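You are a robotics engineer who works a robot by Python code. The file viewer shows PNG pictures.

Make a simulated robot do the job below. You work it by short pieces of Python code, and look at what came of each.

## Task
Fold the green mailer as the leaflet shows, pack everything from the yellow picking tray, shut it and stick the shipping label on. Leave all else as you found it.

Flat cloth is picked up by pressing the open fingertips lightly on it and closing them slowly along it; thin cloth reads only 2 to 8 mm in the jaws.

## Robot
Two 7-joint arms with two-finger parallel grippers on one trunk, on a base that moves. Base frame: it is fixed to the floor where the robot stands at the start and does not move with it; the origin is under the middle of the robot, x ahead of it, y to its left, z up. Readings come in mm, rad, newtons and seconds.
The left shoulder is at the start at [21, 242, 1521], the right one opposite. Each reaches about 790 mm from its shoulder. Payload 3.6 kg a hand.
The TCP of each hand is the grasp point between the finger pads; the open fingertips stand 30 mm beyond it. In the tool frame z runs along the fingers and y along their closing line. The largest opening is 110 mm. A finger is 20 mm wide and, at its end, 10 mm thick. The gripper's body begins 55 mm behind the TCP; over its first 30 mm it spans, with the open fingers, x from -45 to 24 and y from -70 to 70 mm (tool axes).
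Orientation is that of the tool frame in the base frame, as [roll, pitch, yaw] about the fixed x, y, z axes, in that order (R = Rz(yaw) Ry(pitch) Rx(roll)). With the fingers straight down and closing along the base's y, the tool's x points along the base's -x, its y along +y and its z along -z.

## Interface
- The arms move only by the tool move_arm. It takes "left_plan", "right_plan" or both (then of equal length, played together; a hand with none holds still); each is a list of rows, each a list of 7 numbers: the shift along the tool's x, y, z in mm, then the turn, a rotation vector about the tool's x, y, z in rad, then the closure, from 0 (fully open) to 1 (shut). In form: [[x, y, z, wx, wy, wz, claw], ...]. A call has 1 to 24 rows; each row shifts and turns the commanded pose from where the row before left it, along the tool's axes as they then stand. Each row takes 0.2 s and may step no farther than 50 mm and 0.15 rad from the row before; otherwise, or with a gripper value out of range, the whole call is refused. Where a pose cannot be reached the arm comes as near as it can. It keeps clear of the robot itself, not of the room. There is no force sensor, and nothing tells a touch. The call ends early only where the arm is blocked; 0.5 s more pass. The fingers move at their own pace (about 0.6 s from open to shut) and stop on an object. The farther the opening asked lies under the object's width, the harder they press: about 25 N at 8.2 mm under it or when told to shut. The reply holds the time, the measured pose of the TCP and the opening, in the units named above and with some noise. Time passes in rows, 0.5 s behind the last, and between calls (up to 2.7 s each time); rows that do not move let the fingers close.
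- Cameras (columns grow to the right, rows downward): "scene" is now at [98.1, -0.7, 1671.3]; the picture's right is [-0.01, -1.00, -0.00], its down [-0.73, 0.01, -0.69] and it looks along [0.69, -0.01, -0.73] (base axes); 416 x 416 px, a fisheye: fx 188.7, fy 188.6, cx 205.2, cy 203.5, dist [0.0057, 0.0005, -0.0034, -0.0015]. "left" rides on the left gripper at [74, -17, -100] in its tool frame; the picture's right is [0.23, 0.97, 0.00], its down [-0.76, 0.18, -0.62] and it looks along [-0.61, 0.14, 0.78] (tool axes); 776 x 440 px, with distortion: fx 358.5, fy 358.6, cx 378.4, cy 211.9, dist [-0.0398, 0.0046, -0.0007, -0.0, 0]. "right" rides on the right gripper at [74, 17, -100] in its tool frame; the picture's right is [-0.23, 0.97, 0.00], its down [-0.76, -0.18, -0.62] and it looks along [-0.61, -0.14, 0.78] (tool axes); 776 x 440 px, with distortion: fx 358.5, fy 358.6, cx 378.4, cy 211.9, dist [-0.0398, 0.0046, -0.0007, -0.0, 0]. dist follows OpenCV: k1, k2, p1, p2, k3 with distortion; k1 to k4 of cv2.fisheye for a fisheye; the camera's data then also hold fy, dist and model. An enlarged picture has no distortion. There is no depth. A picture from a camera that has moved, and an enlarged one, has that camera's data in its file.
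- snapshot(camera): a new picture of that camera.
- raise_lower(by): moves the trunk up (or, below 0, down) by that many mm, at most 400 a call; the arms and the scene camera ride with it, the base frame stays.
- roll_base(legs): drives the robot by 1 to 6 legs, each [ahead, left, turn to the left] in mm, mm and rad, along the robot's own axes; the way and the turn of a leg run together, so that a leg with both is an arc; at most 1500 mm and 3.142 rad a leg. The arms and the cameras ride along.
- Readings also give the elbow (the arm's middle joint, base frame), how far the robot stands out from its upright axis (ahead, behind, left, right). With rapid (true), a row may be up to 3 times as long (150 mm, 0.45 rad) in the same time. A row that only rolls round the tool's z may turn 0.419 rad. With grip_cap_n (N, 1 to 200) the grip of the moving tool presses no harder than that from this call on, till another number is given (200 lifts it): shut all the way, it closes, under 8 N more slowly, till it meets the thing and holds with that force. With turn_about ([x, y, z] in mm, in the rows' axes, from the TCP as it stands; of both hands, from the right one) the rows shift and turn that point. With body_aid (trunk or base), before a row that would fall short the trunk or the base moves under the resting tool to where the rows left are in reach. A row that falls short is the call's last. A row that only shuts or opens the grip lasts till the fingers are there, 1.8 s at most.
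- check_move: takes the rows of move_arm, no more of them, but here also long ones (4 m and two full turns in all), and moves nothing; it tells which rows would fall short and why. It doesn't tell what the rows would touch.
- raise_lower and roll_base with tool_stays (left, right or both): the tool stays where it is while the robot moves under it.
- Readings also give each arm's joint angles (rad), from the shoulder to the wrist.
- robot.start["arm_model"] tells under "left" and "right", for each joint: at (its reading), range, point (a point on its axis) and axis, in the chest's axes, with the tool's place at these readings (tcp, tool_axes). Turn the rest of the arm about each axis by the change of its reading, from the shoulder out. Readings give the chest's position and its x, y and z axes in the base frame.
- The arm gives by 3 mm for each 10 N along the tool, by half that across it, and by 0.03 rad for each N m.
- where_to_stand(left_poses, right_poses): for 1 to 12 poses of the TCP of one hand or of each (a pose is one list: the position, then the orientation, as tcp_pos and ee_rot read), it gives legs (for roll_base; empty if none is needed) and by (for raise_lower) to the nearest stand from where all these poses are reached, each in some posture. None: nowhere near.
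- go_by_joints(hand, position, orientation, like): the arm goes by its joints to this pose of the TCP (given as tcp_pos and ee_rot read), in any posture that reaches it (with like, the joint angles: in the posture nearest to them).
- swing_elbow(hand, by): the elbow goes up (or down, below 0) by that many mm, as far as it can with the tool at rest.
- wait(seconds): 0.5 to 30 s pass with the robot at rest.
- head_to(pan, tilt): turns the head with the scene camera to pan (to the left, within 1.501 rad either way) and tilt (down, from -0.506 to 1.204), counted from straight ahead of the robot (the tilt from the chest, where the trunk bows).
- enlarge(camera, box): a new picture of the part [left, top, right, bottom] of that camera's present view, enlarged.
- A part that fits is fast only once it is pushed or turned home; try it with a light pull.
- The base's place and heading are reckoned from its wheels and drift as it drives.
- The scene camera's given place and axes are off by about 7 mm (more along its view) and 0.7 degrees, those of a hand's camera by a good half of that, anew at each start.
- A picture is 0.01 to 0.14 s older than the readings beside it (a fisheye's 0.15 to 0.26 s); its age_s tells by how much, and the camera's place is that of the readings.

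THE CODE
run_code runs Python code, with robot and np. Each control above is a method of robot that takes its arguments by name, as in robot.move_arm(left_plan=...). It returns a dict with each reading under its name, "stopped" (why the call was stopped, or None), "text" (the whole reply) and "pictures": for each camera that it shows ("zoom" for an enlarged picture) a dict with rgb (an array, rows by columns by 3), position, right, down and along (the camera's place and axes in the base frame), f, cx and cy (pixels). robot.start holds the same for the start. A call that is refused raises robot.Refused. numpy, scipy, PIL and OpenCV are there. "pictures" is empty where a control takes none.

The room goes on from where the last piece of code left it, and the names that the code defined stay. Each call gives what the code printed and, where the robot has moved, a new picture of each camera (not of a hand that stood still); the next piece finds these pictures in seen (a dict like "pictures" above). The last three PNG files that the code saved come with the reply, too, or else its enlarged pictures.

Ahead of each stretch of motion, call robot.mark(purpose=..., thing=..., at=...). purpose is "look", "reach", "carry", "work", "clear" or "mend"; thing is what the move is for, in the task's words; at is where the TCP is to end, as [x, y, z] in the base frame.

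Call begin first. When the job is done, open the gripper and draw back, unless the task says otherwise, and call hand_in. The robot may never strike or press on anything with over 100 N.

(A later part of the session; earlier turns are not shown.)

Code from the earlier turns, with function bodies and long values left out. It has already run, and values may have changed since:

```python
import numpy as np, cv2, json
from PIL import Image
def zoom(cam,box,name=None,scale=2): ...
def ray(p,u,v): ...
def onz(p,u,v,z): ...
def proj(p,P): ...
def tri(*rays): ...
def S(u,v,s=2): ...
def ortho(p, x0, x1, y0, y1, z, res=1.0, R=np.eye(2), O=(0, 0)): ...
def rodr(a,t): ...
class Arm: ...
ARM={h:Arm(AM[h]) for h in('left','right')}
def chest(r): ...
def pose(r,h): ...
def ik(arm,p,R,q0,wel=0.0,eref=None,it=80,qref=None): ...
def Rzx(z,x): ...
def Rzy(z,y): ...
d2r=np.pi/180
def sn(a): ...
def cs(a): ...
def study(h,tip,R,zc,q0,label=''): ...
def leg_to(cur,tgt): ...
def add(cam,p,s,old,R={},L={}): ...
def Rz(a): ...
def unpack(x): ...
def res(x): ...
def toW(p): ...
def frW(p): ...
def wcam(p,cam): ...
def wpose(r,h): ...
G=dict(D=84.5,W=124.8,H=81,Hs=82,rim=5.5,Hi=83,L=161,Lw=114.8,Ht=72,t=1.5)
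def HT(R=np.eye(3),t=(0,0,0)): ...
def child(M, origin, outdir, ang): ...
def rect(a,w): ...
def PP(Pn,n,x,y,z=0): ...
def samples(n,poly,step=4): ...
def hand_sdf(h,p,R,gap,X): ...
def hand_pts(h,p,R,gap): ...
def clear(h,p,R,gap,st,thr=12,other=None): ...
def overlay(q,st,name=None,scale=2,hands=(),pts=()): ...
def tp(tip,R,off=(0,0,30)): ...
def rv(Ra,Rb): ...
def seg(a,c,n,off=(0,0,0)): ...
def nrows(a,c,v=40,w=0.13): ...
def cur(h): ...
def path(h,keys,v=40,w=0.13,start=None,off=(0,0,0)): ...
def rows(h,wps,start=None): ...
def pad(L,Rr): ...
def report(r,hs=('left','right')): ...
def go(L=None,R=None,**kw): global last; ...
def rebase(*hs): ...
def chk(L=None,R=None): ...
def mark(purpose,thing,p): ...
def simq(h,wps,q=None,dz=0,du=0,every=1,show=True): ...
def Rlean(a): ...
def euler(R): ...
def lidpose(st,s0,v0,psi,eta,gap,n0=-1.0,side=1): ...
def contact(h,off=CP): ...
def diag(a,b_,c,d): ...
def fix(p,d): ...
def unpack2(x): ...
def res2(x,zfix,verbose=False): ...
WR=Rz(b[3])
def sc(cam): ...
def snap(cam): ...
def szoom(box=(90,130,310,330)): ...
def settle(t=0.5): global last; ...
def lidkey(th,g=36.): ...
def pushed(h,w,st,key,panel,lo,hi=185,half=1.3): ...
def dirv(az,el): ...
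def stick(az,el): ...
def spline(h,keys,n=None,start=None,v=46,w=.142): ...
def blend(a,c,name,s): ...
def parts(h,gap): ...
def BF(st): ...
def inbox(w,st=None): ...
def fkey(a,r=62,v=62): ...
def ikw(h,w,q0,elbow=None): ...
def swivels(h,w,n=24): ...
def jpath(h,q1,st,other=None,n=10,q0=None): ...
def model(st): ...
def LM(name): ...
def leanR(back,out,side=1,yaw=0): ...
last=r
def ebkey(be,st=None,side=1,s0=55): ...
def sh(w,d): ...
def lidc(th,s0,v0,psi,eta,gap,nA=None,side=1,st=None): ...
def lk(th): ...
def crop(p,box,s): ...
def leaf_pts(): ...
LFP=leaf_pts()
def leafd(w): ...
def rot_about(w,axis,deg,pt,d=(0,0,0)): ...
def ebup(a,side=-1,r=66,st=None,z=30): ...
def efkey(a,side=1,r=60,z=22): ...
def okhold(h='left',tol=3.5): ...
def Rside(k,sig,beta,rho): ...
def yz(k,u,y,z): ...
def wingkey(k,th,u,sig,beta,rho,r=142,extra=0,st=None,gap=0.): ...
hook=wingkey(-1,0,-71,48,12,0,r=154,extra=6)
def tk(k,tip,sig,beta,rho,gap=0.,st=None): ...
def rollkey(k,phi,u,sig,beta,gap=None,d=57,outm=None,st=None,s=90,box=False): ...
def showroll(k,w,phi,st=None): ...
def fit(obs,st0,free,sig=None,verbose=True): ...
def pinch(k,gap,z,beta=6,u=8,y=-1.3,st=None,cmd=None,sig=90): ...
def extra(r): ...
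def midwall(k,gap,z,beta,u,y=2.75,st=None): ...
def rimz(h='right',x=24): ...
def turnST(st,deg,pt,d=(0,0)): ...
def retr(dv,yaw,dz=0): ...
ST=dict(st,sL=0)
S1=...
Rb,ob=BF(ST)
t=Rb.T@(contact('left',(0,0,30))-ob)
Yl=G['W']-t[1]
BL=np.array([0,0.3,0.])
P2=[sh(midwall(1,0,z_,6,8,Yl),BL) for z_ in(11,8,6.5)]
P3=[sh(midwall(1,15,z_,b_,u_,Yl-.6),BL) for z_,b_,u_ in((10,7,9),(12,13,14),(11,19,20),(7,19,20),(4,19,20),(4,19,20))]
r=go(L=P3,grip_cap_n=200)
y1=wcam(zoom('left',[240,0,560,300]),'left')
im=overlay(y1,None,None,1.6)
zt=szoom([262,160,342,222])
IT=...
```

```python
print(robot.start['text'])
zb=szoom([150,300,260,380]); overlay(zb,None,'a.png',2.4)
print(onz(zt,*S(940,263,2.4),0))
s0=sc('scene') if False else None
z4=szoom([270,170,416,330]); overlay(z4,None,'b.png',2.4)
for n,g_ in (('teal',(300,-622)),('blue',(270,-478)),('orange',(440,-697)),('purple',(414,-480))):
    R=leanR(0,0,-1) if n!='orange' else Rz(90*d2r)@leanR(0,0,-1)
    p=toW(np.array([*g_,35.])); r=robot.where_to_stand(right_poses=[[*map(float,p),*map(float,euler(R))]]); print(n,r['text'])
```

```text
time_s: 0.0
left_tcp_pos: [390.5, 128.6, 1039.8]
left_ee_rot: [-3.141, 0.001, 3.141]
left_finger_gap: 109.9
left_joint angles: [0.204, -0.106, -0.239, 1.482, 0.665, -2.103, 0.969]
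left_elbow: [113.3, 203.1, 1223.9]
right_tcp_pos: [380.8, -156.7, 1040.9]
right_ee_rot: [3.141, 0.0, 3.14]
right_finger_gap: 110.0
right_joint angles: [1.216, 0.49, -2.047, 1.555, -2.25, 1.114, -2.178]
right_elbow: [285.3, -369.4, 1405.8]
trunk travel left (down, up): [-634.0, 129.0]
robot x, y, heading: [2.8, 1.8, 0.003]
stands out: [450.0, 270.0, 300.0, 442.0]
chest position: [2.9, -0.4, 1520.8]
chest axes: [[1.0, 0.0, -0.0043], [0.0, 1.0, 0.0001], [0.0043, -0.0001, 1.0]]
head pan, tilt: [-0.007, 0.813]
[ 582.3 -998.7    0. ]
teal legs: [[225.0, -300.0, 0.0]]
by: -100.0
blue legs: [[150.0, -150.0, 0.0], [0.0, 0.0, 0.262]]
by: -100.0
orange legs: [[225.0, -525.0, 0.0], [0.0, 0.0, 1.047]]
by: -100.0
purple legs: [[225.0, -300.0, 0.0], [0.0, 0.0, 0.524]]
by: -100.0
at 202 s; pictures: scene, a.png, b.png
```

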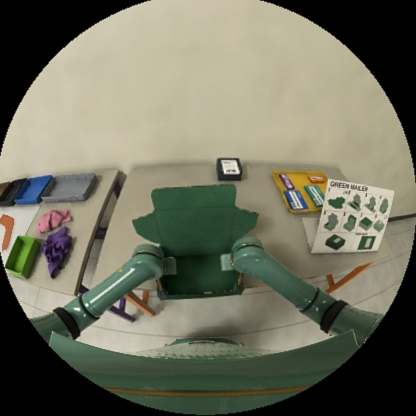

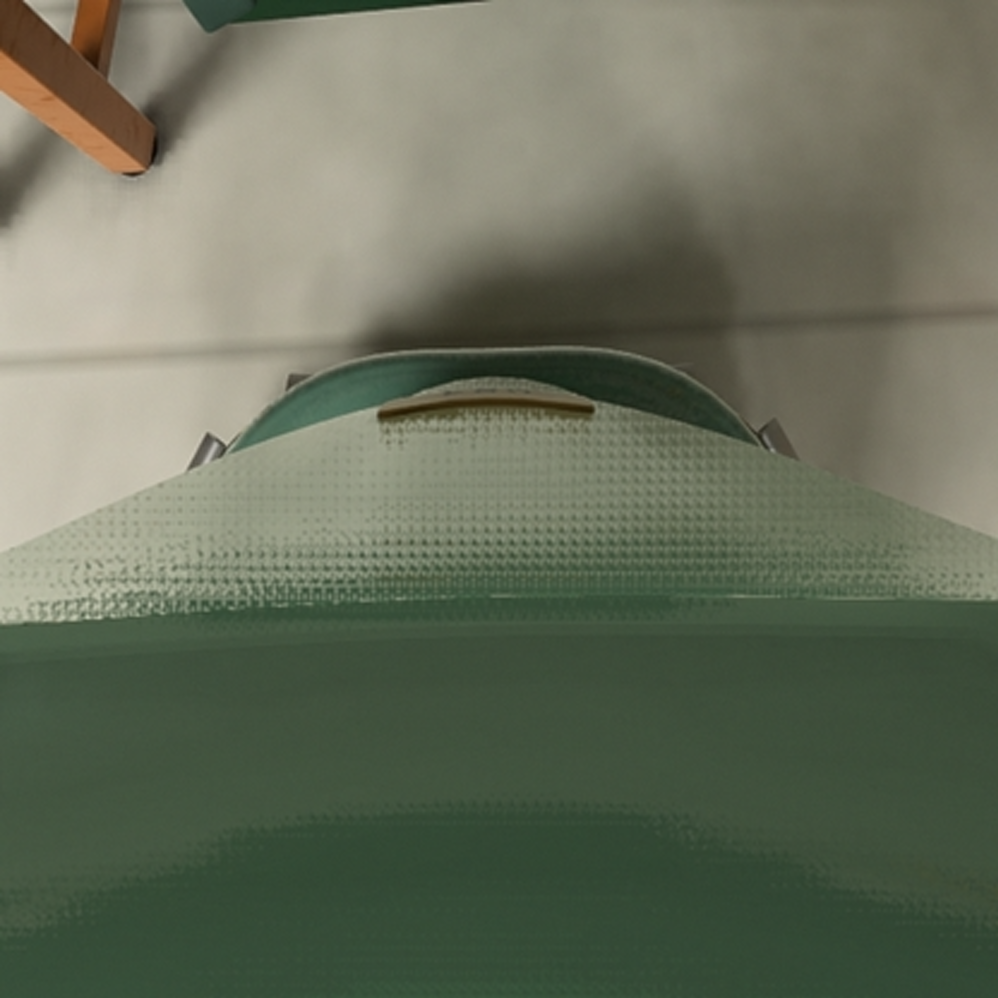

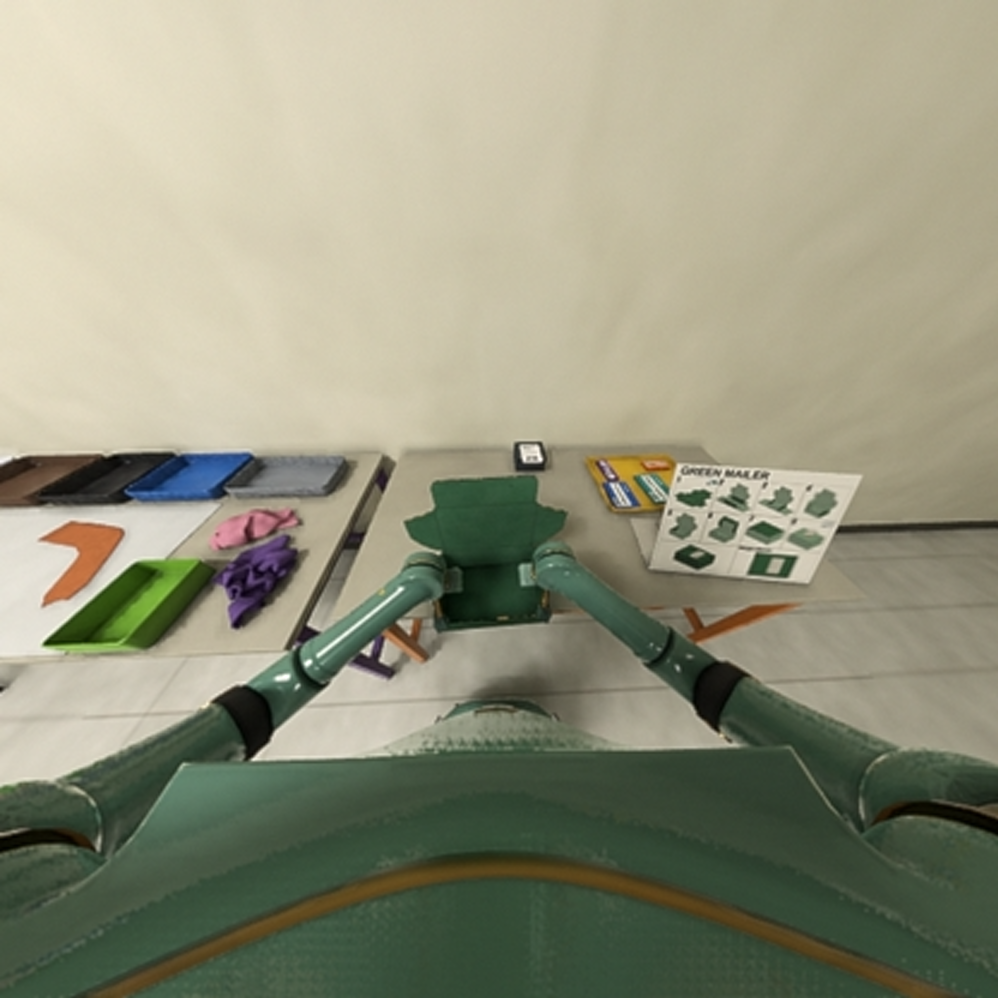

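```python
for p in((500,347),(490,378),(490,398),(500,600)):
    print(p,[onz(zb,*S(*p,2.4),z_).round().tolist() for z_ in(300,100,0,-200,-550)])
pr_now=wcam(snap('right'),'right'); p,R=wpose(last,'right')
def camat(q,pose_now,pose):
    T=pose[1]@pose_now[1].T; o=dict(q); o['position']=pose[0]+T@(q['position']-pose_now[0])
    for k in('right','down','along'): o[k]=T@q[k]
    return o
qh=camat(pr_now,(p,R),(np.array([-151.6,-274.2,-14.6]),hook[1]))
for uv in((150,10),(160,90),(140,160),(200,40),(240,80),(270,140),(262,200),(300,190),(280,110),(290,230)):
    o,d=ray(qh,*uv); print(uv,[(o+d*(v_-o[1])/d[1]).round().tolist() for v_ in(-60,0,60)])
print(frW(np.r_[last['robot x, y, heading'][:2],801.5]))
```

```text
(500, 347) [[-299.0, -2.0, 300.0], [-288.0, -3.0, 100.0], [-282.0, -4.0, 0.0], [-272.0, -5.0, -200.0], [-252.0, -7.0, -550.0]]
(490, 378) [[-304.0, 1.0, 300.0], [-296.0, 1.0, 100.0], [-292.0, 1.0, 0.0], [-284.0, 1.0, -200.0], [-270.0, 2.0, -550.0]]
(490, 398) [[-307.0, 1.0, 300.0], [-301.0, 1.0, 100.0], [-298.0, 1.0, 0.0], [-292.0, 1.0, -200.0], [-282.0, 2.0, -550.0]]
(500, 600) [[-336.0, -0.0, 300.0], [-348.0, -0.0, 100.0], [-354.0, -1.0, 0.0], [-366.0, -1.0, -200.0], [-388.0, -1.0, -550.0]]
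(150, 10) [[-256.0, -60.0, -149.0], [-282.0, 0.0, -215.0], [-308.0, 60.0, -281.0]]
(160, 90) [[-311.0, -60.0, -246.0], [-352.0, 0.0, -338.0], [-393.0, 60.0, -430.0]]
(140, 160) [[-426.0, -60.0, -375.0], [-498.0, 0.0, -502.0], [-570.0, 60.0, -628.0]]
(200, 40) [[-242.0, -60.0, -200.0], [-265.0, 0.0, -279.0], [-287.0, 60.0, -359.0]]
(240, 80) [[-238.0, -60.0, -283.0], [-260.0, 0.0, -385.0], [-282.0, 60.0, -486.0]]
(270, 140) [[-269.0, -60.0, -484.0], [-298.0, 0.0, -639.0], [-328.0, 60.0, -794.0]]
(262, 200) [[-422.0, -60.0, -873.0], [-492.0, 0.0, -1132.0], [-563.0, 60.0, -1391.0]]
(300, 190) [[-324.0, -60.0, -932.0], [-368.0, 0.0, -1207.0], [-412.0, 60.0, -1482.0]]
(280, 110) [[-223.0, -60.0, -391.0], [-240.0, 0.0, -522.0], [-258.0, 60.0, -652.0]]
(290, 230) [[-575.0, -60.0, -1739.0], [-687.0, 0.0, -2229.0], [-798.0, 60.0, -2719.0]]
[-453.4    3.7    0. ]
at 202 s; pictures: none, as the robot has not moved
```

```python
def P6(p,R): return [*map(float,toW(np.array(p,float))),*map(float,euler(R))]
def standW(r):
    x,y,h=last['robot x, y, heading']
    if r.get('legs') is None: return None
    for a,l,t in r['legs']:
        if abs(t)<1e-6: x+=a*np.cos(h)-l*np.sin(h); y+=a*np.sin(h)+l*np.cos(h)
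        elif a==0 and l==0: h+=t
        else: return r['text']
    p=frW(np.array([x,y,801.5])); return p[:2].round().tolist(),round(np.degrees(h+0.419)),r.get('by')
Rv=leanR(0,0,-1)
for u_ in(200,280,340,400,460,560):
    r=robot.where_to_stand(left_poses=[P6((u_,240,35),Rv)],right_poses=[P6((u_,-240,35),Rv)]); print('both',u_,standW(r) if 'legs' in r else r['text'])
for u_ in(400,460,520,600):
    r=robot.where_to_stand(left_poses=[P6((u_,-300,35),Rv)]); print('left',u_,standW(r) if 'legs' in r else r['text'])
r=robot.where_to_stand(left_poses=[P6((300,-622,35),Rv),P6((270,-478,35),Rv),P6((414,-480,35),Rv),P6((440,-697,35),Rz(90*d2r)@Rv)]); print(standW(r) if 'legs' in r else r['text'])
r=robot.where_to_stand(right_poses=[P6((300,-622,35),Rv),P6((270,-478,35),Rv),P6((414,-480,35),Rv),P6((440,-697,35),Rz(90*d2r)@Rv)]); print(standW(r) if 'legs' in r else r['text'])
print(ARM['left'].__dict__.keys()); print([ (j['range']) for j in robot.start['arm_model']['left']['joints']] if 'joints' in robot.start['arm_model']['left'] else robot.start['arm_model']['left'])
```

```text
both 200 ([-305.0, -74.0], -1, -100.0)
both 280 ([-305.0, -74.0], -1, -100.0)
both 340 None
both 400 None
both 460 None
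both 560 None
left 400 ([-236.0, -376.0], -31, -100.0)
left 460 ([-233.0, -226.0], -61, -100.0)
left 520 ([-235.0, -301.0], -61, -100.0)
left 600 None
([-241.0, -601.0], -61, -100.0)
([-236.0, -376.0], 29, -100.0)
dict_keys(['at', 'rng', 'pt', 'ax', 'tcp', 'R0'])
{'at': [0.20368, -0.10629, -0.23998, 1.48144, 0.66427, -2.10242, 0.96796], 'range': [[-1.15192, 2.96706], [-0.40143, 2.56563], [-2.56563, 2.56563], [0.03491, 2.51327], [-2.86234, 2.86234], [-2.86234, 2.86234], [-3.00197, 3.00197]], 'point': [[19.5, 173.8, 0.2], [19.5, 241.8, 0.2], [38.3, 231.9, -90.9], [109.9, 201.8, -297.1], [201.8, 176.8, -313.6], [389.8, 128.8, -287.5], [390.1, 128.8, -342.5]], 'axis': [[0.0, -1.0, 0.0001], [0.9793, 0.0, 0.2025], [-0.2014, 0.1061, 0.9737], [-0.2535, -0.9659, 0.0528], [-0.9603, 0.2448, -0.1337], [-0.7152, -0.491, 0.4974], [-0.0039, 0.0, 1.0]], 'slides': [False, False, False, False, False, False, False], 'tcp': [390.6, 128.9, -477.5], 'tool_axes': [[-1.0, 0.0001, -0.0039], [0.0001, 1.0, 0.0], [0.0039, 0.0, -1.0]]}
at 202 s; pictures: scene
```

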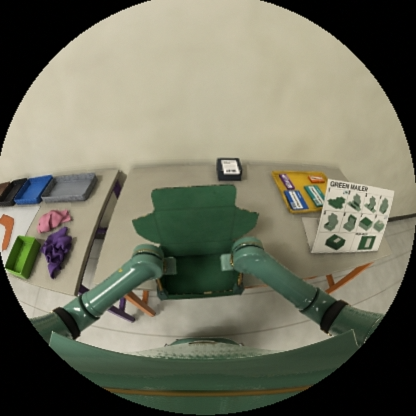

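```python
for P_ in ((520,-300,650),(450,-300,800),(560,-300,500)):
    r=robot.where_to_stand(left_poses=[P6(P_,Rzx([1,0,0],[0,0,1]))]); print(P_,standW(r))
for P_ in ((700,-300,650),(680,-300,800),(720,-300,500)):
    r=robot.where_to_stand(left_poses=[P6(P_,Rzx([1,0,0],[0,0,1]))]); print(P_,standW(r))
def chestAt(u,v,hd,w):
    a=max(0,588-w)*0.245; Rh=Rz(hd*d2r)
    return np.array([u,v,w])+Rh@[a,0,0],Rh@rodr([0,1,0],a/355+0.001)
c_,C_=chest(last); print(frW(c_),(WR.T@C_).round(3),chestAt(-453.4,3.7,-1.15,470))
def segd(a,b,X):
    d=b-a; t=np.clip((X-a)@d/(d@d),0,1); return np.linalg.norm(X-a-t[:,None]*d,axis=1).min()
def boxpts(st,names=('lid','dL','dR','tuck','sL','sR','F','B')):
    Pn=model(st); return np.vstack([(samples(n,Pn[n][1])@Pn[n][0].T)[::3,:3] for n in names])
print(LFP.shape,LFP.min(0),LFP.max(0))
def armsim(h,wps,q,stand,obs,show=0):
    c,C=stand; worst={}; Q=[]
    for i,w in enumerate(wps):
        q,ep,eo,P=ik(ARM[h],C.T@(w[0]-c),C.T@w[1],q); P=c+P@C.T; Q.append(q)
        res={'miss':-ep,'q6':(2.4-abs(q[5]))*100,'lim':np.min(np.r_[q-ARM[h].rng[:,0],ARM[h].rng[:,1]-q])*100,'reach':603-np.linalg.norm(P[5]-P[1])}
        for n,X in obs.items():
            res['arm/'+n]=min(segd(P[1],P[3],X)-58,segd(P[3],P[5],X)-52)
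            res['hand/'+n]=min(v.min() for v in hand_sdf(h,*w,X).values())
        for k,v in res.items():
            if k not in worst or v<worst[k][0]: worst[k]=(round(float(v)),i)
        if show and (i%show==0 or i==len(wps)-1): print(i,w[0].round(),q.round(2).tolist(),'el',P[3].round(),{k:round(float(v)) for k,v in res.items() if (v<45 and k!='miss') or v<-1})
    return Q,worst
def qswivel(h,w,stand,ph,q0=(0.3,0.4,-0.6,2.0,1.0,-1.9,1.3)):
    c,C=stand; s=1 if h=='left' else -1
    Sh=c+C@ARM[h].pt[1]; Wr=w[0]-190*w[1][:,2]; d=Wr-Sh; L=np.linalg.norm(d); d/=L
    a=(313.6**2-289.5**2+L*L)/(2*L); rr=np.sqrt(max(313.6**2-a*a,0))
    e1=np.array([0,0,-1.]);e1-=d*(e1@d);e1/=np.linalg.norm(e1); e2=s*np.cross(e1,d)*-1
    if (np.cross([0,0,1],d)@e2)*s<0: e2=-e2
    E=Sh+d*a+rr*(e1*cs(ph)+e2*sn(ph)); A=(ARM[h],C.T@(w[0]-c),C.T@w[1])
    q=ik(*A,q0,0.02,C.T@(E-c))[0]; return ik(*A,q)[0]
def Rdown(az,tilt=0):
    "tool down, camera toward azimuth az, top tilted toward the camera side"
    x=np.array([cs(az),sn(az),0]); return Rzx(-x*sn(tilt)+np.array([0,0,-cs(tilt)]),x)
def K_(tip,az,tilt,g=100.): return (*tp(tip,Rdown(az,tilt)),g)
def trip(item,az,tilt,bx,zb,via,hov=110):
    pick=K_((*item,5),az,tilt); up=K_((*item,hov),az,tilt); put=K_((bx[0]+5,bx[1],zb),az+90,tilt); ov=K_((bx[0]+5,bx[1],hov+5),az+90,tilt)
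    V=[K_((*v_,hov),az+a_,tilt) for v_,a_ in via]
    out=spline('left',[up]+V+[ov,put],start=pick); return pick,out
BXp=(0,60); STb=dict(ST,u=BXp[0],v=BXp[1],yaw=0,sL=90,iL=180,rL=90)
OBS={'leaf':LFP,'lid':boxpts(STb,('lid','dL','dR','tuck'))}
ITEMS={'teal':((300,-622),180,0),'blue':((270,-478),180,0),'purple':((414,-480),180,15),'orange':((440,-697),90,25)}
for stand in((-250,-450,-45,540),(-250,-450,-45,470),(-250,-450,-45,400),(-250,-420,-60,470),(-250,-500,-35,470)):
    print(stand); SD=chestAt(*stand)
    for n,(xy,az,tl) in ITEMS.items():
        via=[((290,-400),10),((170,-290),35),((40,-190),65)]
        pick,out=trip(xy,az,tl,BXp,5 if n=='teal' else 40,via)
        for ph in(45,75):
            Q,wr=armsim('left',[pick]+out,qswivel('left',pick,SD,ph),SD,OBS); print('  ',n,ph,{k:v for k,v in wr.items() if v[0]<(40 if '/' in k else 15) and not(k=='miss' and v[0]>-2)})
```

```text
code140:2: UserWarning: Gimbal lock detected. Setting third angle to zero since it is not possible to uniquely determine all angles.
  r=robot.where_to_stand(left_poses=[P6(P_,Rzx([1,0,0],[0,0,1]))]); print(P_,standW(r))
(520, -300, 650) ([-306.0, -149.0], -61, 100.0)
(450, -300, 800) ([-310.0, -299.0], -31, 200.0)
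(560, -300, 500) ([-235.0, -301.0], -31, -100.0)
code140:4: UserWarning: Gimbal lock detected. Setting third angle to zero since it is not possible to uniquely determine all angles.
  r=robot.where_to_stand(left_poses=[P6(P_,Rzx([1,0,0],[0,0,1]))]); print(P_,standW(r))
(700, -300, 650) ([-239.0, -526.0], -61, 100.0)
(680, -300, 800) ([-308.0, -224.0], -91, 300.0)
(720, -300, 500) ([-235.0, -301.0], -61, -100.0)
[-424.8    3.4  471. ] [[ 1.   0.   0.1]
 [-0.   1.  -0. ]
 [-0.1  0.   1. ]] (array([-424.5,    3.1,  470. ]), array([[ 1. ,  0. ,  0.1],
       [-0. ,  1. , -0. ],
       [-0.1,  0. ,  1. ]]))
(1200, 3) [ -83.2 -874.8   -4.3] [ 125.6 -450.1  268.9]
(-250, -450, -45, 540)
   teal 45 {'lim': (0, 17), 'arm/leaf': (11, 0), 'arm/lid': (35, 24), 'hand/lid': (-7, 22)}
   teal 75 {'miss': (-210, 31), 'lim': (0, 17), 'arm/lid': (-46, 30), 'hand/lid': (-7, 22)}
   blue 45 {'lim': (0, 17), 'arm/lid': (11, 9), 'hand/lid': (-3, 20)}
   blue 75 {'miss': (-166, 28), 'lim': (0, 14), 'arm/lid': (-51, 28), 'hand/lid': (-3, 20)}
   purple 45 {'miss': (-9, 17), 'lim': (0, 16), 'hand/leaf': (18, 10), 'arm/lid': (30, 10), 'hand/lid': (4, 21)}
   purple 75 {'miss': (-7, 17), 'lim': (0, 13), 'hand/leaf': (18, 10), 'arm/lid': (38, 28), 'hand/lid': (4, 21)}
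   orange 45 {'miss': (-438, 6), 'lim': (0, 0), 'reach': (2, 0), 'hand/lid': (18, 21)}
   orange 75 {'miss': (-438, 6), 'lim': (0, 0), 'reach': (2, 0), 'hand/lid': (18, 21)}
(-250, -450, -45, 470)
   teal 45 {'miss': (-55, 19), 'q6': (8, 5), 'lim': (0, 16), 'arm/leaf': (34, 0), 'arm/lid': (-8, 14), 'hand/lid': (-7, 22)}
   teal 75 {'miss': (-130, 31), 'lim': (0, 16), 'arm/lid': (-39, 31), 'hand/lid': (-7, 22)}
   blue 45 {'miss': (-53, 16), 'q6': (-1, 3), 'lim': (0, 13), 'arm/lid': (-11, 9), 'hand/lid': (-3, 20)}
   blue 75 {'miss': (-85, 28), 'lim': (0, 13), 'arm/lid': (-13, 28), 'hand/lid': (-3, 20)}
   purple 45 {'miss': (-102, 17), 'q6': (6, 12), 'lim': (0, 12), 'hand/leaf': (18, 10), 'arm/lid': (-12, 9), 'hand/lid': (4, 21)}
   purple 75 {'miss': (-117, 17), 'lim': (0, 12), 'hand/leaf': (18, 10), 'arm/lid': (26, 28), 'hand/lid': (4, 21)}
   orange 45 {'miss': (-36, 22), 'lim': (0, 19), 'reach': (0, 1), 'arm/leaf': (20, 5), 'arm/lid': (2, 13), 'hand/lid': (18, 21)}
   orange 75 {'miss': (-36, 22), 'lim': (0, 19), 'reach': (0, 1), 'arm/leaf': (20, 5), 'arm/lid': (2, 13), 'hand/lid': (18, 21)}
(-250, -450, -45, 400)
   teal 45 {'miss': (-87, 19), 'q6': (-13, 3), 'lim': (0, 14), 'arm/lid': (-34, 13), 'hand/lid': (-7, 22)}
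   teal 75 {'miss': (-146, 19), 'lim': (0, 14), 'arm/lid': (1, 31), 'hand/lid': (-7, 22)}
   blue 45 {'miss': (-81, 16), 'q6': (-15, 28), 'lim': (0, 11), 'arm/lid': (-36, 10), 'hand/lid': (-3, 20)}
   blue 75 {'miss': (-152, 15), 'lim': (0, 11), 'arm/lid': (26, 28), 'hand/lid': (-3, 20)}
   purple 45 {'miss': (-186, 17), 'q6': (-13, 14), 'lim': (0, 10), 'hand/leaf': (18, 10), 'arm/lid': (-31, 11), 'hand/lid': (4, 21)}
   purple 75 {'miss': (-245, 16), 'lim': (0, 10), 'hand/leaf': (18, 10), 'arm/lid': (29, 18), 'hand/lid': (4, 21)}
   orange 45 {'miss': (-130, 33), 'lim': (0, 17), 'arm/leaf': (19, 0), 'arm/lid': (35, 20), 'hand/lid': (18, 21)}
   orange 75 {'miss': (-130, 33), 'lim': (0, 17), 'arm/lid': (34, 20), 'hand/lid': (18, 21)}
(-250, -420, -60, 470)
   teal 45 {'miss': (-52, 18), 'q6': (3, 3), 'lim': (0, 15), 'arm/lid': (-6, 13), 'hand/lid': (-7, 22)}
   teal 75 {'miss': (-208, 31), 'lim': (0, 15), 'arm/lid': (-41, 29), 'hand/lid': (-7, 22)}
   blue 45 {'miss': (-49, 15), 'q6': (0, 3), 'lim': (0, 12), 'arm/lid': (-4, 8), 'hand/lid': (-3, 20)}
   blue 75 {'miss': (-53, 15), 'lim': (0, 12), 'arm/lid': (-5, 10), 'hand/lid': (-3, 20)}
   purple 45 {'miss': (-106, 16), 'q6': (-5, 10), 'lim': (0, 11), 'hand/leaf': (18, 10), 'arm/lid': (-16, 9), 'hand/lid': (4, 21)}
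   purple 75 {'miss': (-106, 16), 'lim': (0, 11), 'hand/leaf': (18, 10), 'arm/lid': (3, 11), 'hand/lid': (4, 21)}
   orange 45 {'miss': (-158, 25), 'lim': (0, 17), 'reach': (14, 0), 'arm/leaf': (33, 0), 'arm/lid': (-7, 14), 'hand/lid': (18, 21)}
   orange 75 {'miss': (-336, 33), 'lim': (0, 19), 'reach': (14, 0), 'arm/lid': (-49, 32), 'hand/lid': (18, 21)}
(-250, -500, -35, 470)
   teal 45 {'miss': (-26, 19), 'q6': (9, 5), 'lim': (0, 17), 'arm/leaf': (15, 0), 'arm/lid': (18, 12), 'hand/lid': (-7, 22)}
   teal 75 {'miss': (-35, 19), 'lim': (0, 17), 'arm/lid': (15, 31), 'hand/lid': (-7, 22)}
   blue 45 {'miss': (-24, 16), 'q6': (-1, 3), 'lim': (0, 14), 'arm/lid': (7, 9), 'hand/lid': (-3, 20)}
   blue 75 {'miss': (-36, 16), 'lim': (0, 14), 'arm/lid': (34, 21), 'hand/lid': (-3, 20)}
   purple 45 {'miss': (-73, 17), 'lim': (0, 13), 'hand/leaf': (18, 10), 'arm/lid': (2, 8), 'hand/lid': (4, 21)}
   purple 75 {'miss': (-85, 17), 'lim': (0, 13), 'hand/leaf': (18, 10), 'arm/lid': (38, 28), 'hand/lid': (4, 21)}
   orange 45 {'miss': (-930, 4), 'q6': (-46, 29), 'lim': (0, 2), 'reach': (1, 3), 'arm/lid': (-51, 32), 'hand/lid': (18, 21)}
   orange 75 {'miss': (-930, 4), 'q6': (-46, 29), 'lim': (0, 2), 'reach': (1, 3), 'arm/lid': (-51, 32), 'hand/lid': (18, 21)}
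at 202 s; pictures: scene
```

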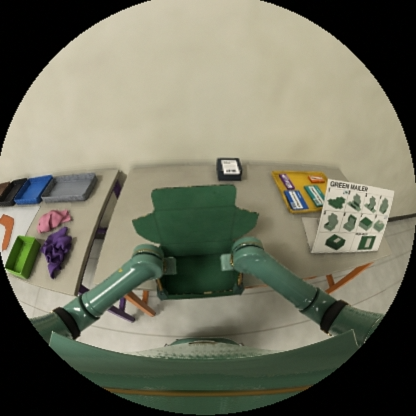

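```python
def trip(item,az,tilt,stb,zb,SD,rad=265,hov=62):
    Sh=SD[0]+SD[1]@ARM['left'].pt[1]; yw=stb['yaw']; B=np.array([stb['u'],stb['v']])+5*np.array([cs(yw),sn(yw)])
    pick=K_((*item,5),az,tilt); up=K_((*item,hov),az,tilt); put=K_((*B,zb),az+90+yw,tilt); ov=K_((*B,112),az+90+yw,tilt)
    ex=220*sn(tilt)*.6
    V=[K_((Sh[0]+(rad+ex+e)*cs(a),Sh[1]+(rad+ex+e)*sn(a),z),az+f*(90+yw),tilt) for a,e,z,f in((-12,25,hov+5,.25),(18,0,88,.55),(42,20,112,.85))]
    return pick,spline('left',[up]+V+[ov,put],start=pick)
for bx,stand in(((170,60,10),(-250,-450,-45,410)),((170,60,10),(-250,-450,-45,450)),((170,60,10),(-250,-480,-45,430)),((160,60,10),(-250,-500,-40,410))):
    STb=dict(ST,u=bx[0],v=bx[1],yaw=bx[2],sL=90,iL=180,rL=90)
    OBS={'leaf':LFP,'lid':boxpts(STb,('lid','dL','dR','tuck')),'wall':boxpts(STb,('sL','sR','F','B'))}
    SD=chestAt(*stand); print(bx,stand,(SD[0]+SD[1]@ARM['left'].pt[1]).round())
    for n,(xy,az,tl) in ITEMS.items():
        pick,out=trip(xy,az,tl,STb,5 if n=='teal' else 40,SD)
        for ph in(50,70):
            Q,wr=armsim('left',[pick]+out,qswivel('left',pick,SD,ph),SD,OBS); print('  ',n,ph,len(out),{k:v for k,v in wr.items() if v[0]<((5 if k=='hand/wall' else 40) if '/' in k else 15) and not(k=='miss' and v[0]>-2)})
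```

```text
(170, 60, 10) (-250, -450, -45, 410) [ -34. -324.  408.]
   teal 50 29 {'q6': (10, 3), 'lim': (13, 23), 'arm/lid': (37, 29), 'hand/lid': (11, 29)}
   teal 70 29 {'lim': (9, 23), 'arm/lid': (37, 29), 'hand/lid': (11, 29)}
   blue 50 24 {'q6': (0, 2), 'lim': (14, 14), 'arm/lid': (39, 24), 'hand/lid': (13, 24)}
   blue 70 24 {'lim': (13, 20), 'arm/lid': (39, 24), 'hand/lid': (13, 24)}
   purple 50 24 {'q6': (4, 19), 'lim': (13, 16), 'arm/lid': (38, 24), 'hand/lid': (13, 24)}
   purple 70 24 {'lim': (13, 14), 'arm/lid': (38, 24), 'hand/lid': (13, 24)}
   orange 50 28 {'lim': (2, 23), 'arm/leaf': (21, 0), 'hand/lid': (17, 18)}
   orange 70 28 {'lim': (1, 22), 'arm/leaf': (35, 0), 'hand/lid': (17, 18)}
(170, 60, 10) (-250, -450, -45, 450) [ -41. -317.  448.]
   teal 50 29 {'lim': (5, 29), 'arm/lid': (37, 29), 'hand/lid': (11, 29)}
   teal 70 29 {'lim': (7, 29), 'arm/lid': (37, 29), 'hand/lid': (11, 29)}
   blue 50 23 {'q6': (12, 2), 'lim': (10, 16), 'arm/lid': (39, 23), 'hand/lid': (13, 23)}
   blue 70 23 {'lim': (10, 23), 'arm/lid': (39, 23), 'hand/lid': (13, 23)}
   purple 50 24 {'arm/lid': (38, 24), 'hand/lid': (13, 24)}
   purple 70 24 {'lim': (0, 14), 'arm/lid': (38, 24), 'hand/lid': (13, 24)}
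   orange 50 28 {'miss': (-1278, 1), 'q6': (-46, 24), 'lim': (0, 1), 'reach': (1, 0), 'arm/lid': (-31, 25), 'hand/lid': (20, 18), 'arm/wall': (-37, 8)}
   orange 70 28 {'miss': (-1278, 1), 'q6': (-46, 24), 'lim': (0, 1), 'reach': (1, 0), 'arm/lid': (-31, 25), 'hand/lid': (20, 18), 'arm/wall': (-37, 8)}
(170, 60, 10) (-250, -480, -45, 430) [ -38. -350.  428.]
   teal 50 28 {'q6': (14, 2), 'lim': (0, 17), 'arm/lid': (37, 28), 'hand/lid': (11, 28)}
   teal 70 28 {'lim': (12, 28), 'arm/lid': (37, 28), 'hand/lid': (11, 28)}
   blue 50 24 {'q6': (6, 2), 'hand/leaf': (39, 6), 'arm/lid': (39, 24), 'hand/lid': (13, 24)}
   blue 70 24 {'lim': (13, 24), 'hand/leaf': (39, 6), 'arm/lid': (39, 24), 'hand/lid': (13, 24)}
   purple 50 24 {'q6': (7, 15), 'arm/lid': (38, 24), 'hand/lid': (13, 24)}
   purple 70 24 {'lim': (0, 14), 'arm/lid': (38, 24), 'hand/lid': (13, 24)}
   orange 50 28 {'lim': (6, 23), 'arm/leaf': (14, 0), 'hand/lid': (34, 18)}
   orange 70 28 {'lim': (6, 22), 'arm/leaf': (31, 0), 'hand/lid': (34, 18)}
(160, 60, 10) (-250, -500, -40, 410) [ -46. -355.  408.]
   teal 50 28 {'q6': (8, 2), 'lim': (13, 16), 'hand/leaf': (33, 8), 'arm/lid': (37, 28), 'hand/lid': (11, 28)}
   teal 70 28 {'lim': (13, 16), 'hand/leaf': (33, 8), 'arm/lid': (37, 28), 'hand/lid': (11, 28)}
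   blue 50 24 {'q6': (0, 2), 'lim': (13, 13), 'hand/leaf': (31, 6), 'arm/lid': (39, 24), 'hand/lid': (13, 24)}
   blue 70 24 {'lim': (13, 13), 'hand/leaf': (31, 6), 'arm/lid': (39, 24), 'hand/lid': (13, 24)}
   purple 50 24 {'q6': (4, 18), 'lim': (13, 14), 'hand/leaf': (35, 7), 'arm/lid': (38, 24), 'hand/lid': (13, 24)}
   purple 70 24 {'lim': (13, 14), 'hand/leaf': (35, 7), 'arm/lid': (38, 24), 'hand/lid': (13, 24)}
   orange 50 29 {'lim': (10, 23), 'arm/leaf': (4, 0), 'hand/lid': (34, 19)}
   orange 70 29 {'lim': (8, 22), 'arm/leaf': (21, 0), 'hand/lid': (34, 19)}
at 202 s; pictures: none, as the robot has not moved
```

```python
def test(bx,stand,phs,show=0,items=None,rad=275):
    STb=dict(ST,u=bx[0],v=bx[1],yaw=bx[2],sL=90,iL=180,rL=90)
    OBS={'leaf':LFP,'lid':boxpts(STb,('lid','dL','dR','tuck')),'wall':boxpts(STb,('sL','sR','F','B'))}
    SD=chestAt(*stand); print(bx,stand,(SD[0]+SD[1]@ARM['left'].pt[1]).round())
    for n,(xy,az,tl) in ITEMS.items():
        if items and n not in items: continue
        pick,out=trip(xy,az,tl,STb,5 if n=='teal' else 40,SD,rad)
        for ph in phs:
            Q,wr=armsim('left',[pick]+out,qswivel('left',pick,SD,ph),SD,OBS,show); print('  ',n,ph,len(out),{k:v for k,v in wr.items() if v[0]<((5 if k=='hand/wall' else 40) if '/' in k else 20) and not(k=='miss' and v[0]>-2) and not(k.endswith('lid') and v[1]>=len(out)-4)})
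test((185,25,6),(-245,-440,-45,410),(85,),3,('teal','orange'))
test((185,25,6),(-245,-440,-45,410),(70,100))
test((185,0,6),(-245,-420,-48,400),(70,100))
```

```text
(185, 25, 6) (-245, -440, -45, 410) [ -29. -314.  408.]
0 [ 300. -622.   35.] [1.22, 0.72, -1.44, 1.46, 1.72, -1.62, 2.01] el [ 262. -344.  297.] {}
3 [ 299. -612.   93.] [1.33, 0.8, -1.44, 1.6, 1.85, -1.74, 2.18] el [ 273. -327.  327.] {}
6 [ 286. -520.   95.] [1.27, 1.09, -1.45, 1.9, 1.81, -1.67, 2.33] el [ 267. -237.  342.] {}
9 [ 268. -401.   96.] [1.17, 1.48, -1.46, 2.17, 1.73, -1.49, 2.32] el [ 224. -131.  382.] {'lim': 35}
12 [ 251. -309.  104.] [1.11, 1.8, -1.53, 2.28, 1.67, -1.29, 2.34] el [165. -69. 432.] {'lim': 23}
15 [ 231. -226.  118.] [1.1, 2.09, -1.63, 2.32, 1.68, -1.13, 2.31] el [ 96. -35. 478.] {'lim': 19}
18 [ 201. -163.  136.] [1.11, 2.33, -1.72, 2.34, 1.73, -1.03, 2.31] el [ 28. -24. 512.] {'lim': 17, 'hand/lid': 21, 'hand/wall': 36}
21 [190. -85. 142.] [1.14, 2.48, -1.81, 2.2, 1.88, -0.98, 2.16] el [-18. -22. 523.] {'lim': 8, 'hand/lid': 26, 'hand/wall': 28}
24 [190.  21. 142.] [1.23, 2.52, -1.91, 1.85, 2.11, -1.05, 1.89] el [-38. -16. 506.] {'lim': 5, 'arm/lid': 44, 'hand/lid': 17, 'hand/wall': 36}
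27 [190.  26.  80.] [1.34, 2.42, -2.09, 1.76, 1.99, -0.92, 1.9] el [-18.  -6. 469.] {'lim': 15, 'arm/lid': 39, 'hand/lid': 14, 'hand/wall': 15}
28 [190.  26.  35.] [1.45, 2.35, -2.24, 1.68, 1.92, -0.84, 1.9] el [ -3.  -3. 439.] {'lim': 22, 'arm/lid': 37, 'hand/lid': 11, 'hand/wall': 13}
   teal 85 28 {'lim': (5, 24)}
0 [ 440. -684.   32.] [1.27, 0.52, -1.38, 0.63, 2.0, -1.1, -0.53] el [ 248. -408.  296.] {'reach': 15}
3 [ 435. -674.   91.] [1.37, 0.69, -1.44, 0.97, 1.94, -1.14, -0.23] el [ 269. -363.  328.] {'reach': 45}
6 [ 398. -593.   92.] [1.34, 1.03, -1.53, 1.49, 1.75, -1.02, 0.12] el [ 273. -260.  345.] {}
9 [ 347. -473.   93.] [1.27, 1.43, -1.58, 1.93, 1.54, -0.88, 0.33] el [ 233. -145.  377.] {}
12 [ 310. -362.   95.] [1.18, 1.78, -1.66, 2.16, 1.39, -0.69, 0.37] el [168. -71. 423.] {'lim': 36}
15 [ 289. -261.  106.] [1.16, 2.07, -1.78, 2.24, 1.28, -0.53, 0.47] el [ 95. -32. 467.] {'lim': 27, 'hand/lid': 10}
18 [ 263. -172.  122.] [1.15, 2.32, -1.88, 2.26, 1.28, -0.43, 0.51] el [ 25. -19. 500.] {'lim': 24, 'hand/lid': -7, 'hand/wall': 36}
21 [226. -94. 138.] [1.14, 2.54, -1.97, 2.26, 1.3, -0.38, 0.58] el [-39. -23. 525.] {'lim': 3, 'hand/lid': 20, 'hand/wall': 37}
24 [183.  11. 139.] [0.65, 2.4, -2.16, 2.05, 1.35, 0.36, 0.47] el [ 46. -67. 585.] {'lim': 16}
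27 [177.  24.  67.] [0.95, 2.28, -2.37, 1.93, 1.74, 0.3, 0.08] el [ 39. -29. 519.] {'lim': 20, 'hand/wall': 45}
   orange 85 27 {'lim': (0, 22), 'reach': (15, 0), 'hand/lid': (-11, 17)}
(185, 25, 6) (-245, -440, -45, 410) [ -29. -314.  408.]
   teal 70 28 {'lim': (11, 23)}
   teal 100 28 {'lim': (0, 22)}
   blue 70 22 {'lim': (15, 18)}
   blue 100 22 {'lim': (1, 19)}
   purple 70 22 {'lim': (16, 14), 'hand/lid': (0, 15)}
   purple 100 22 {'lim': (5, 20), 'hand/lid': (0, 15)}
   orange 70 27 {'lim': (4, 23), 'reach': (15, 0), 'hand/lid': (-11, 17)}
   orange 100 27 {'lim': (0, 20), 'reach': (15, 0), 'hand/lid': (-11, 17)}
(185, 0, 6) (-245, -420, -48, 400) [ -22. -307.  398.]
   teal 70 27 {'lim': (4, 23), 'arm/lid': (27, 8), 'hand/lid': (6, 18)}
   teal 100 27 {'miss': (-4, 21), 'lim': (0, 20), 'hand/lid': (6, 18)}
   blue 70 21 {'lim': (8, 18), 'arm/lid': (20, 1), 'hand/lid': (1, 13)}
   blue 100 21 {'miss': (-3, 17), 'lim': (0, 16), 'hand/lid': (1, 13)}
   purple 70 21 {'lim': (15, 13), 'arm/lid': (21, 5), 'hand/lid': (-12, 14)}
   purple 100 21 {'lim': (0, 18), 'hand/lid': (-12, 14)}
   orange 70 27 {'miss': (-35, 25), 'lim': (0, 23), 'arm/lid': (29, 9), 'hand/lid': (-21, 17)}
   orange 100 27 {'miss': (-35, 25), 'lim': (0, 20), 'arm/lid': (35, 15), 'hand/lid': (-21, 17)}
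at 202 s; pictures: none, as the robot has not moved
```

```python
def trip(item,az,tilt,stb,zb,SD,rad=265,hov=62,rot=None):
    Sh=SD[0]+SD[1]@ARM['left'].pt[1]; yw=stb['yaw']; B=np.array([stb['u'],stb['v']])+2*np.array([cs(yw),sn(yw)])
    rot=(90 if az>135 else 0)+yw
    pick=K_((*item,5),az,tilt); up=K_((*item,hov),az,tilt); put=K_((*B,zb),az+rot,tilt); ov=K_((*B,112),az+rot,tilt)
    V=[K_((Sh[0]+(rad+e+220*sn(tilt)*max(0,-cs(az+f*rot-a)))*cs(a),Sh[1]+(rad+e+220*sn(tilt)*max(0,-cs(az+f*rot-a)))*sn(a),z),az+f*rot,tilt) for a,e,z,f in((-12,25,hov+5,.25),(18,0,88,.55),(42,20,112,.85))]
    return pick,spline('left',[up]+V+[ov,put],start=pick)
ITEMS['purple']=((414,-480),180,8)
for tl in(28,36):
    ITEMS['orange']=((440,-697),90,tl)
    test((185,60,6),(-243,-410,-45,400),(45,60),items=None if tl==28 else ('orange',),rad=265)
test((185,60,6),(-243,-440,-40,400),(45,60),rad=265)
test((185,60,6),(-243,-410,-45,400),(55,),3,('teal','orange'),rad=265)
```

```text
(185, 60, 6) (-243, -410, -45, 400) [ -26. -285.  398.]
   teal 45 29 {'q6': (1, 3), 'lim': (5, 21), 'arm/lid': (37, 8)}
   teal 60 29 {'lim': (9, 24)}
   blue 45 22 {'q6': (-11, 2), 'lim': (12, 13)}
   blue 60 22 {'q6': (15, 2), 'lim': (11, 18), 'arm/lid': (39, 3)}
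   purple 45 23 {'q6': (2, 4), 'lim': (14, 15), 'hand/lid': (13, 16)}
   purple 60 23 {'lim': (14, 15), 'hand/lid': (13, 16)}
   orange 45 28 {'lim': (0, 24), 'reach': (10, 0), 'arm/leaf': (35, 0), 'arm/lid': (39, 16), 'hand/lid': (4, 18)}
   orange 60 28 {'lim': (0, 24), 'reach': (10, 0), 'arm/lid': (39, 16), 'hand/lid': (4, 18)}
(185, 60, 6) (-243, -410, -45, 400) [ -26. -285.  398.]
   orange 45 28 {'lim': (0, 17), 'reach': (18, 0), 'arm/lid': (19, 16), 'hand/lid': (2, 17)}
   orange 60 28 {'lim': (0, 19), 'reach': (18, 0), 'arm/lid': (19, 16), 'hand/lid': (2, 17)}
(185, 60, 6) (-243, -440, -40, 400) [ -37. -297.  398.]
   teal 45 29 {'q6': (1, 3), 'lim': (12, 18)}
   teal 60 29 {'lim': (12, 18)}
   blue 45 22 {'q6': (-12, 2), 'lim': (12, 13)}
   blue 60 22 {'q6': (15, 2), 'lim': (12, 13)}
   purple 45 23 {'q6': (3, 4), 'lim': (13, 14)}
   purple 60 23 {'lim': (13, 14)}
   orange 45 28 {'lim': (0, 17), 'reach': (14, 0), 'arm/leaf': (37, 0), 'arm/lid': (32, 15), 'hand/lid': (9, 17)}
   orange 60 28 {'lim': (0, 19), 'reach': (14, 0), 'arm/lid': (32, 15), 'hand/lid': (9, 17)}
(185, 60, 6) (-243, -410, -45, 400) [ -26. -285.  398.]
0 [ 300. -622.   35.] [0.94, 0.52, -0.86, 1.38, 1.57, -2.05, 2.07] el [ 223. -343.  216.] {'q6': 35}
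3 [ 299. -612.   93.] [1.01, 0.59, -0.87, 1.52, 1.78, -2.22, 2.3] el [ 241. -332.  240.] {'q6': 18}
6 [ 286. -524.   95.] [0.87, 0.87, -0.82, 1.85, 1.85, -2.16, 2.48] el [ 247. -239.  250.] {'q6': 24}
9 [ 267. -401.   96.] [0.51, 1.31, -0.65, 2.16, 1.8, -1.81, 2.43] el [ 225. -116.  316.] {'lim': 35}
12 [ 250. -304.  100.] [0.26, 1.84, -0.74, 2.31, 1.65, -1.11, 2.33] el [200. -78. 464.] {'lim': 20}
15 [ 231. -220.  115.] [0.35, 2.14, -1.11, 2.37, 1.6, -0.7, 2.3] el [156. -76. 544.] {'lim': 14}
18 [ 204. -154.  131.] [0.42, 2.33, -1.39, 2.39, 1.67, -0.49, 2.23] el [113. -76. 585.] {'lim': 12}
21 [186. -88. 142.] [0.54, 2.43, -1.63, 2.31, 1.95, -0.44, 2.0] el [ 72. -64. 597.] {'lim': 13, 'hand/lid': 32, 'hand/wall': 29}
24 [187.  29. 142.] [0.85, 2.46, -1.89, 1.95, 2.31, -0.7, 1.62] el [ 17. -21. 561.] {'lim': 10, 'hand/lid': 22, 'hand/wall': 40}
27 [187.  60. 118.] [0.94, 2.4, -1.99, 1.82, 2.35, -0.7, 1.6] el [ 22.  -8. 536.] {'lim': 16, 'arm/lid': 44, 'hand/lid': 19, 'hand/wall': 25}
29 [187.  60.  35.] [1.09, 2.2, -2.23, 1.7, 2.27, -0.51, 1.58] el [ 59.   5. 479.] {'lim': 34, 'arm/lid': 40, 'hand/lid': 14, 'hand/wall': 16}
   teal 55 29 {'q6': (18, 3), 'lim': (10, 23)}
0 [ 440. -679.   29.] [1.08, 0.46, -0.79, 0.68, 1.69, -1.15, -0.61] el [ 234. -374.  248.] {'reach': 18}
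3 [ 436. -671.   88.] [1.09, 0.6, -0.81, 0.96, 1.7, -1.25, -0.37] el [ 250. -337.  259.] {'reach': 44}
6 [ 403. -597.   89.] [0.88, 0.88, -0.79, 1.4, 1.72, -1.2, -0.21] el [ 249. -240.  255.] {}
9 [ 352. -482.   89.] [0.52, 1.3, -0.69, 1.82, 1.77, -0.91, -0.25] el [ 225. -118.  312.] {}
12 [ 300. -365.   91.] [0.31, 1.8, -0.94, 2.06, 2.27, -0.32, -0.96] el [199. -72. 448.] {}
15 [ 260. -270.   98.] [0.81, 2.01, -1.6, 2.13, 2.73, -0.38, -1.58] el [134. -29. 480.] {'lim': 13, 'arm/lid': 20, 'hand/lid': 13}
18 [ 222. -178.  114.] [1.05, 2.26, -1.9, 2.1, 2.86, -0.64, -1.77] el [ 54.   1. 498.] {'lim': 0, 'arm/lid': 30, 'hand/lid': 3}
21 [185. -85. 136.] [1.23, 2.5, -2.01, 1.95, 2.86, -1.01, -1.75] el [-30.  13. 493.] {'lim': 0, 'hand/lid': 35, 'hand/wall': 36}
24 [185.  37. 136.] [1.56, 2.53, -2.0, 1.44, 2.86, -1.59, -1.61] el [-55.  26. 419.] {'lim': 0, 'hand/lid': 23, 'hand/wall': 37}
27 [185.  78. 109.] [1.76, 2.49, -2.02, 1.18, 2.82, -1.79, -1.59] el [-40.  27. 372.] {'lim': 5, 'arm/lid': 44, 'hand/lid': 17, 'hand/wall': 24}
28 [185.  78.  64.] [1.89, 2.46, -2.12, 1.08, 2.74, -1.76, -1.66] el [-30.  23. 341.] {'lim': 10, 'arm/lid': 39, 'hand/lid': 15, 'hand/wall': 15}
   orange 55 28 {'lim': (0, 18), 'reach': (18, 0), 'arm/lid': (19, 16), 'hand/lid': (2, 17)}
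at 202 s; pictures: none, as the robot has not moved
```

```python
def tripR(item,az,tilt,stb,zb,azput,hi=310):
    yw=stb['yaw']; B=np.array([stb['u'],stb['v']])+2*np.array([cs(yw),sn(yw)]); f=lambda t: az+t*(azput-az)
    pick=K_((*item,5),az,tilt); up=K_((*item,70),az,tilt); put=K_((*B,zb),azput,tilt); ov=K_((*B,115),azput,tilt)
    V=[K_((min(item[0],330),item[1]*.5-225,150),f(.15),tilt),K_((235,-365,200),f(.45),tilt),K_((110,-270,190),f(.75),tilt),K_((B[0]-10,B[1]-70,140),f(.97),tilt)]
    return pick,spline('right',[up]+V+[ov,put],start=pick)
def testR(bx,stand,phs,IT_,show=0):
    STb=dict(ST,u=bx[0],v=bx[1],yaw=bx[2],sL=90,iL=180,rL=90)
    OBS={'leaf':LFP,'lid':boxpts(STb,('lid','dL','dR','tuck')),'wall':boxpts(STb,('sL','sR','F','B'))}
    SD=chestAt(*stand); print(bx,stand,(SD[0]+SD[1]@ARM['right'].pt[1]).round())
    for n,(xy,az,tl,ap) in IT_.items():
        pick,out=tripR(xy,az,tl,STb,5 if n=='teal' else 40,ap+bx[2])
        for ph in phs:
            Q,wr=armsim('right',[pick]+out,qswivel('right',pick,SD,ph),SD,OBS,show); print('  ',n,ph,len(out),{k:v for k,v in wr.items() if v[0]<((5 if k=='hand/wall' else 50) if '/' in k else 20) and not(k=='miss' and v[0]>-2) and not(k.endswith('lid') and v[1]>=len(out)-5)})
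ITR={'teal':((300,-622),180,0,270),'blue':((270,-478),180,0,270),'purple':((414,-480),180,10,270),'orange':((440,-697),270,0,270)}
for stand in((-243,-400,35,450),(-243,-430,45,470),(-243,-470,50,480)):
    testR((50,-40,15),stand,(90,115),ITR)
testR((50,-40,15),(-243,-430,45,470),(105,),{k:ITR[k] for k in('teal','orange')},3)
```

```text
(50, -40, 15) (-243, -400, 35, 450) [ -61. -567.  448.]
   teal 90 26 {'miss': (-383, 26), 'lim': (0, 13), 'arm/leaf': (6, 0)}
   teal 115 26 {'q6': (11, 20), 'lim': (3, 26), 'reach': (19, 26), 'arm/leaf': (16, 20)}
   blue 90 22 {'q6': (1, 18), 'lim': (6, 22), 'arm/leaf': (5, 17), 'hand/leaf': (33, 4)}
   blue 115 22 {'lim': (9, 22), 'hand/leaf': (33, 4)}
   purple 90 23 {'arm/leaf': (5, 19), 'hand/leaf': (35, 8)}
   purple 115 23 {'hand/leaf': (35, 8)}
   orange 90 26 {'q6': (7, 14), 'lim': (7, 26), 'arm/leaf': (12, 21)}
   orange 115 26 {'lim': (11, 26)}
(50, -40, 15) (-243, -430, 45, 470) [ -38. -567.  469.]
   teal 90 26 {'miss': (-364, 26), 'lim': (0, 15), 'arm/leaf': (18, 0)}
   teal 115 26 {'miss': (-364, 26), 'lim': (0, 14)}
   blue 90 22 {'q6': (-24, 18), 'lim': (12, 22), 'arm/leaf': (-11, 17), 'hand/leaf': (33, 4)}
   blue 115 22 {'hand/leaf': (33, 4)}
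   purple 90 23 {'q6': (15, 16), 'lim': (18, 13), 'arm/leaf': (-15, 18), 'hand/leaf': (35, 8)}
   purple 115 23 {'lim': (18, 13), 'hand/leaf': (35, 8)}
   orange 90 26 {'miss': (-339, 26), 'lim': (0, 17)}
   orange 115 26 {'q6': (-5, 20), 'lim': (16, 26), 'arm/leaf': (4, 21)}
(50, -40, 15) (-243, -470, 50, 480) [ -28. -590.  479.]
   teal 90 26 {'miss': (-377, 26), 'lim': (0, 15), 'arm/leaf': (32, 0)}
   teal 115 26 {'miss': (-377, 26), 'lim': (0, 12)}
   blue 90 22 {'q6': (-18, 17), 'lim': (5, 22), 'reach': (5, 22), 'arm/leaf': (-12, 17), 'hand/leaf': (33, 4)}
   blue 115 22 {'lim': (11, 22), 'reach': (5, 22), 'hand/leaf': (33, 4)}
   purple 90 23 {'q6': (14, 16), 'arm/leaf': (-18, 18), 'hand/leaf': (35, 8)}
   purple 115 23 {'hand/leaf': (35, 8)}
   orange 90 26 {'miss': (-352, 26), 'lim': (0, 17)}
   orange 115 26 {'miss': (-352, 26), 'lim': (0, 14)}
(50, -40, 15) (-243, -430, 45, 470) [ -38. -567.  469.]
0 [ 300. -622.   35.] [-0.68, 1.26, 0.15, 1.79, 1.49, -1.21, 1.31] el [ 143. -807.  382.] {}
3 [ 300. -606.  133.] [-1.01, 1.25, 0.72, 2.02, 1.71, -1.53, 1.37] el [ 132. -824.  413.] {'lim': 14}
6 [ 298. -511.  191.] [-0.97, 1.55, 0.76, 2.09, 1.88, -1.58, 1.42] el [ 198. -772.  457.] {'lim': 18}
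9 [ 261. -410.  224.] [-0.99, 1.93, 0.8, 2.13, 1.97, -1.45, 1.39] el [ 250. -682.  512.] {'lim': 16}
12 [ 203. -336.  229.] [-1.08, 2.22, 0.89, 2.15, 1.98, -1.36, 1.33] el [ 267. -593.  535.] {'lim': 8}
15 [ 122. -283.  222.] [-1.15, 2.51, 0.98, 2.18, 1.95, -1.3, 1.3] el [ 260. -502.  541.] {'lim': 0}
18 [  67. -201.  202.] [-1.15, 2.57, 1.07, 1.99, 1.96, -1.28, 1.16] el [ 254. -484.  547.] {'miss': -98, 'lim': 0}
21 [  42. -100.  167.] [-1.15, 2.57, 1.09, 1.74, 1.98, -1.23, 0.91] el [ 254. -484.  547.] {'miss': -223, 'lim': 0}
24 [ 52. -39. 117.] [-1.15, 2.57, 1.03, 1.57, 1.95, -1.12, 0.77] el [ 255. -485.  546.] {'miss': -308, 'lim': 0, 'hand/lid': 19, 'hand/wall': 25}
26 [ 52. -39.  35.] [-1.15, 2.57, 0.92, 1.57, 1.78, -0.94, 0.82] el [ 256. -486.  543.] {'miss': -364, 'lim': 0, 'hand/lid': 14, 'hand/wall': 16}
   teal 105 26 {'miss': (-364, 26), 'lim': (0, 15)}
0 [ 440. -697.   35.] [0.17, 1.28, -0.54, 1.02, 1.88, -1.23, -0.9] el [ 195. -751.  369.] {}
3 [ 426. -684.  127.] [-0.03, 1.66, -0.55, 1.37, 2.13, -1.12, -0.8] el [ 201. -769.  478.] {}
6 [ 344. -593.  173.] [-0.1, 1.95, -0.55, 1.9, 2.01, -0.91, -0.41] el [ 201. -746.  563.] {}
9 [ 295. -496.  206.] [-0.35, 2.03, -0.12, 2.11, 1.95, -1.01, -0.01] el [ 219. -706.  580.] {'lim': 40}
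12 [ 252. -392.  228.] [-0.65, 2.31, 0.28, 2.13, 2.05, -0.96, 0.22] el [ 238. -608.  610.] {'lim': 25}
15 [ 173. -318.  227.] [-0.81, 2.57, 0.53, 2.18, 2.02, -0.91, 0.51] el [ 233. -518.  618.] {'lim': 0}
18 [  93. -245.  215.] [-1.15, 2.57, 1.03, 2.1, 1.96, -1.29, 0.9] el [ 255. -485.  546.] {'miss': -38, 'lim': 0, 'hand/lid': 39}
21 [  46. -144.  182.] [-1.15, 2.57, 1.09, 1.85, 1.97, -1.25, 0.92] el [ 254. -484.  547.] {'miss': -172, 'lim': 0}
24 [ 52. -39. 145.] [-1.15, 2.57, 1.07, 1.57, 2.01, -1.18, 0.76] el [ 254. -484.  547.] {'miss': -293, 'lim': 0, 'hand/lid': 21, 'hand/wall': 40}
26 [ 52. -39.  70.] [-1.15, 2.57, 0.97, 1.57, 1.86, -1.01, 0.79] el [ 255. -485.  544.] {'miss': -339, 'lim': 0, 'hand/lid': 16, 'hand/wall': 18}
   orange 105 26 {'miss': (-339, 26), 'lim': (0, 15)}
at 202 s; pictures: none, as the robot has not moved
```

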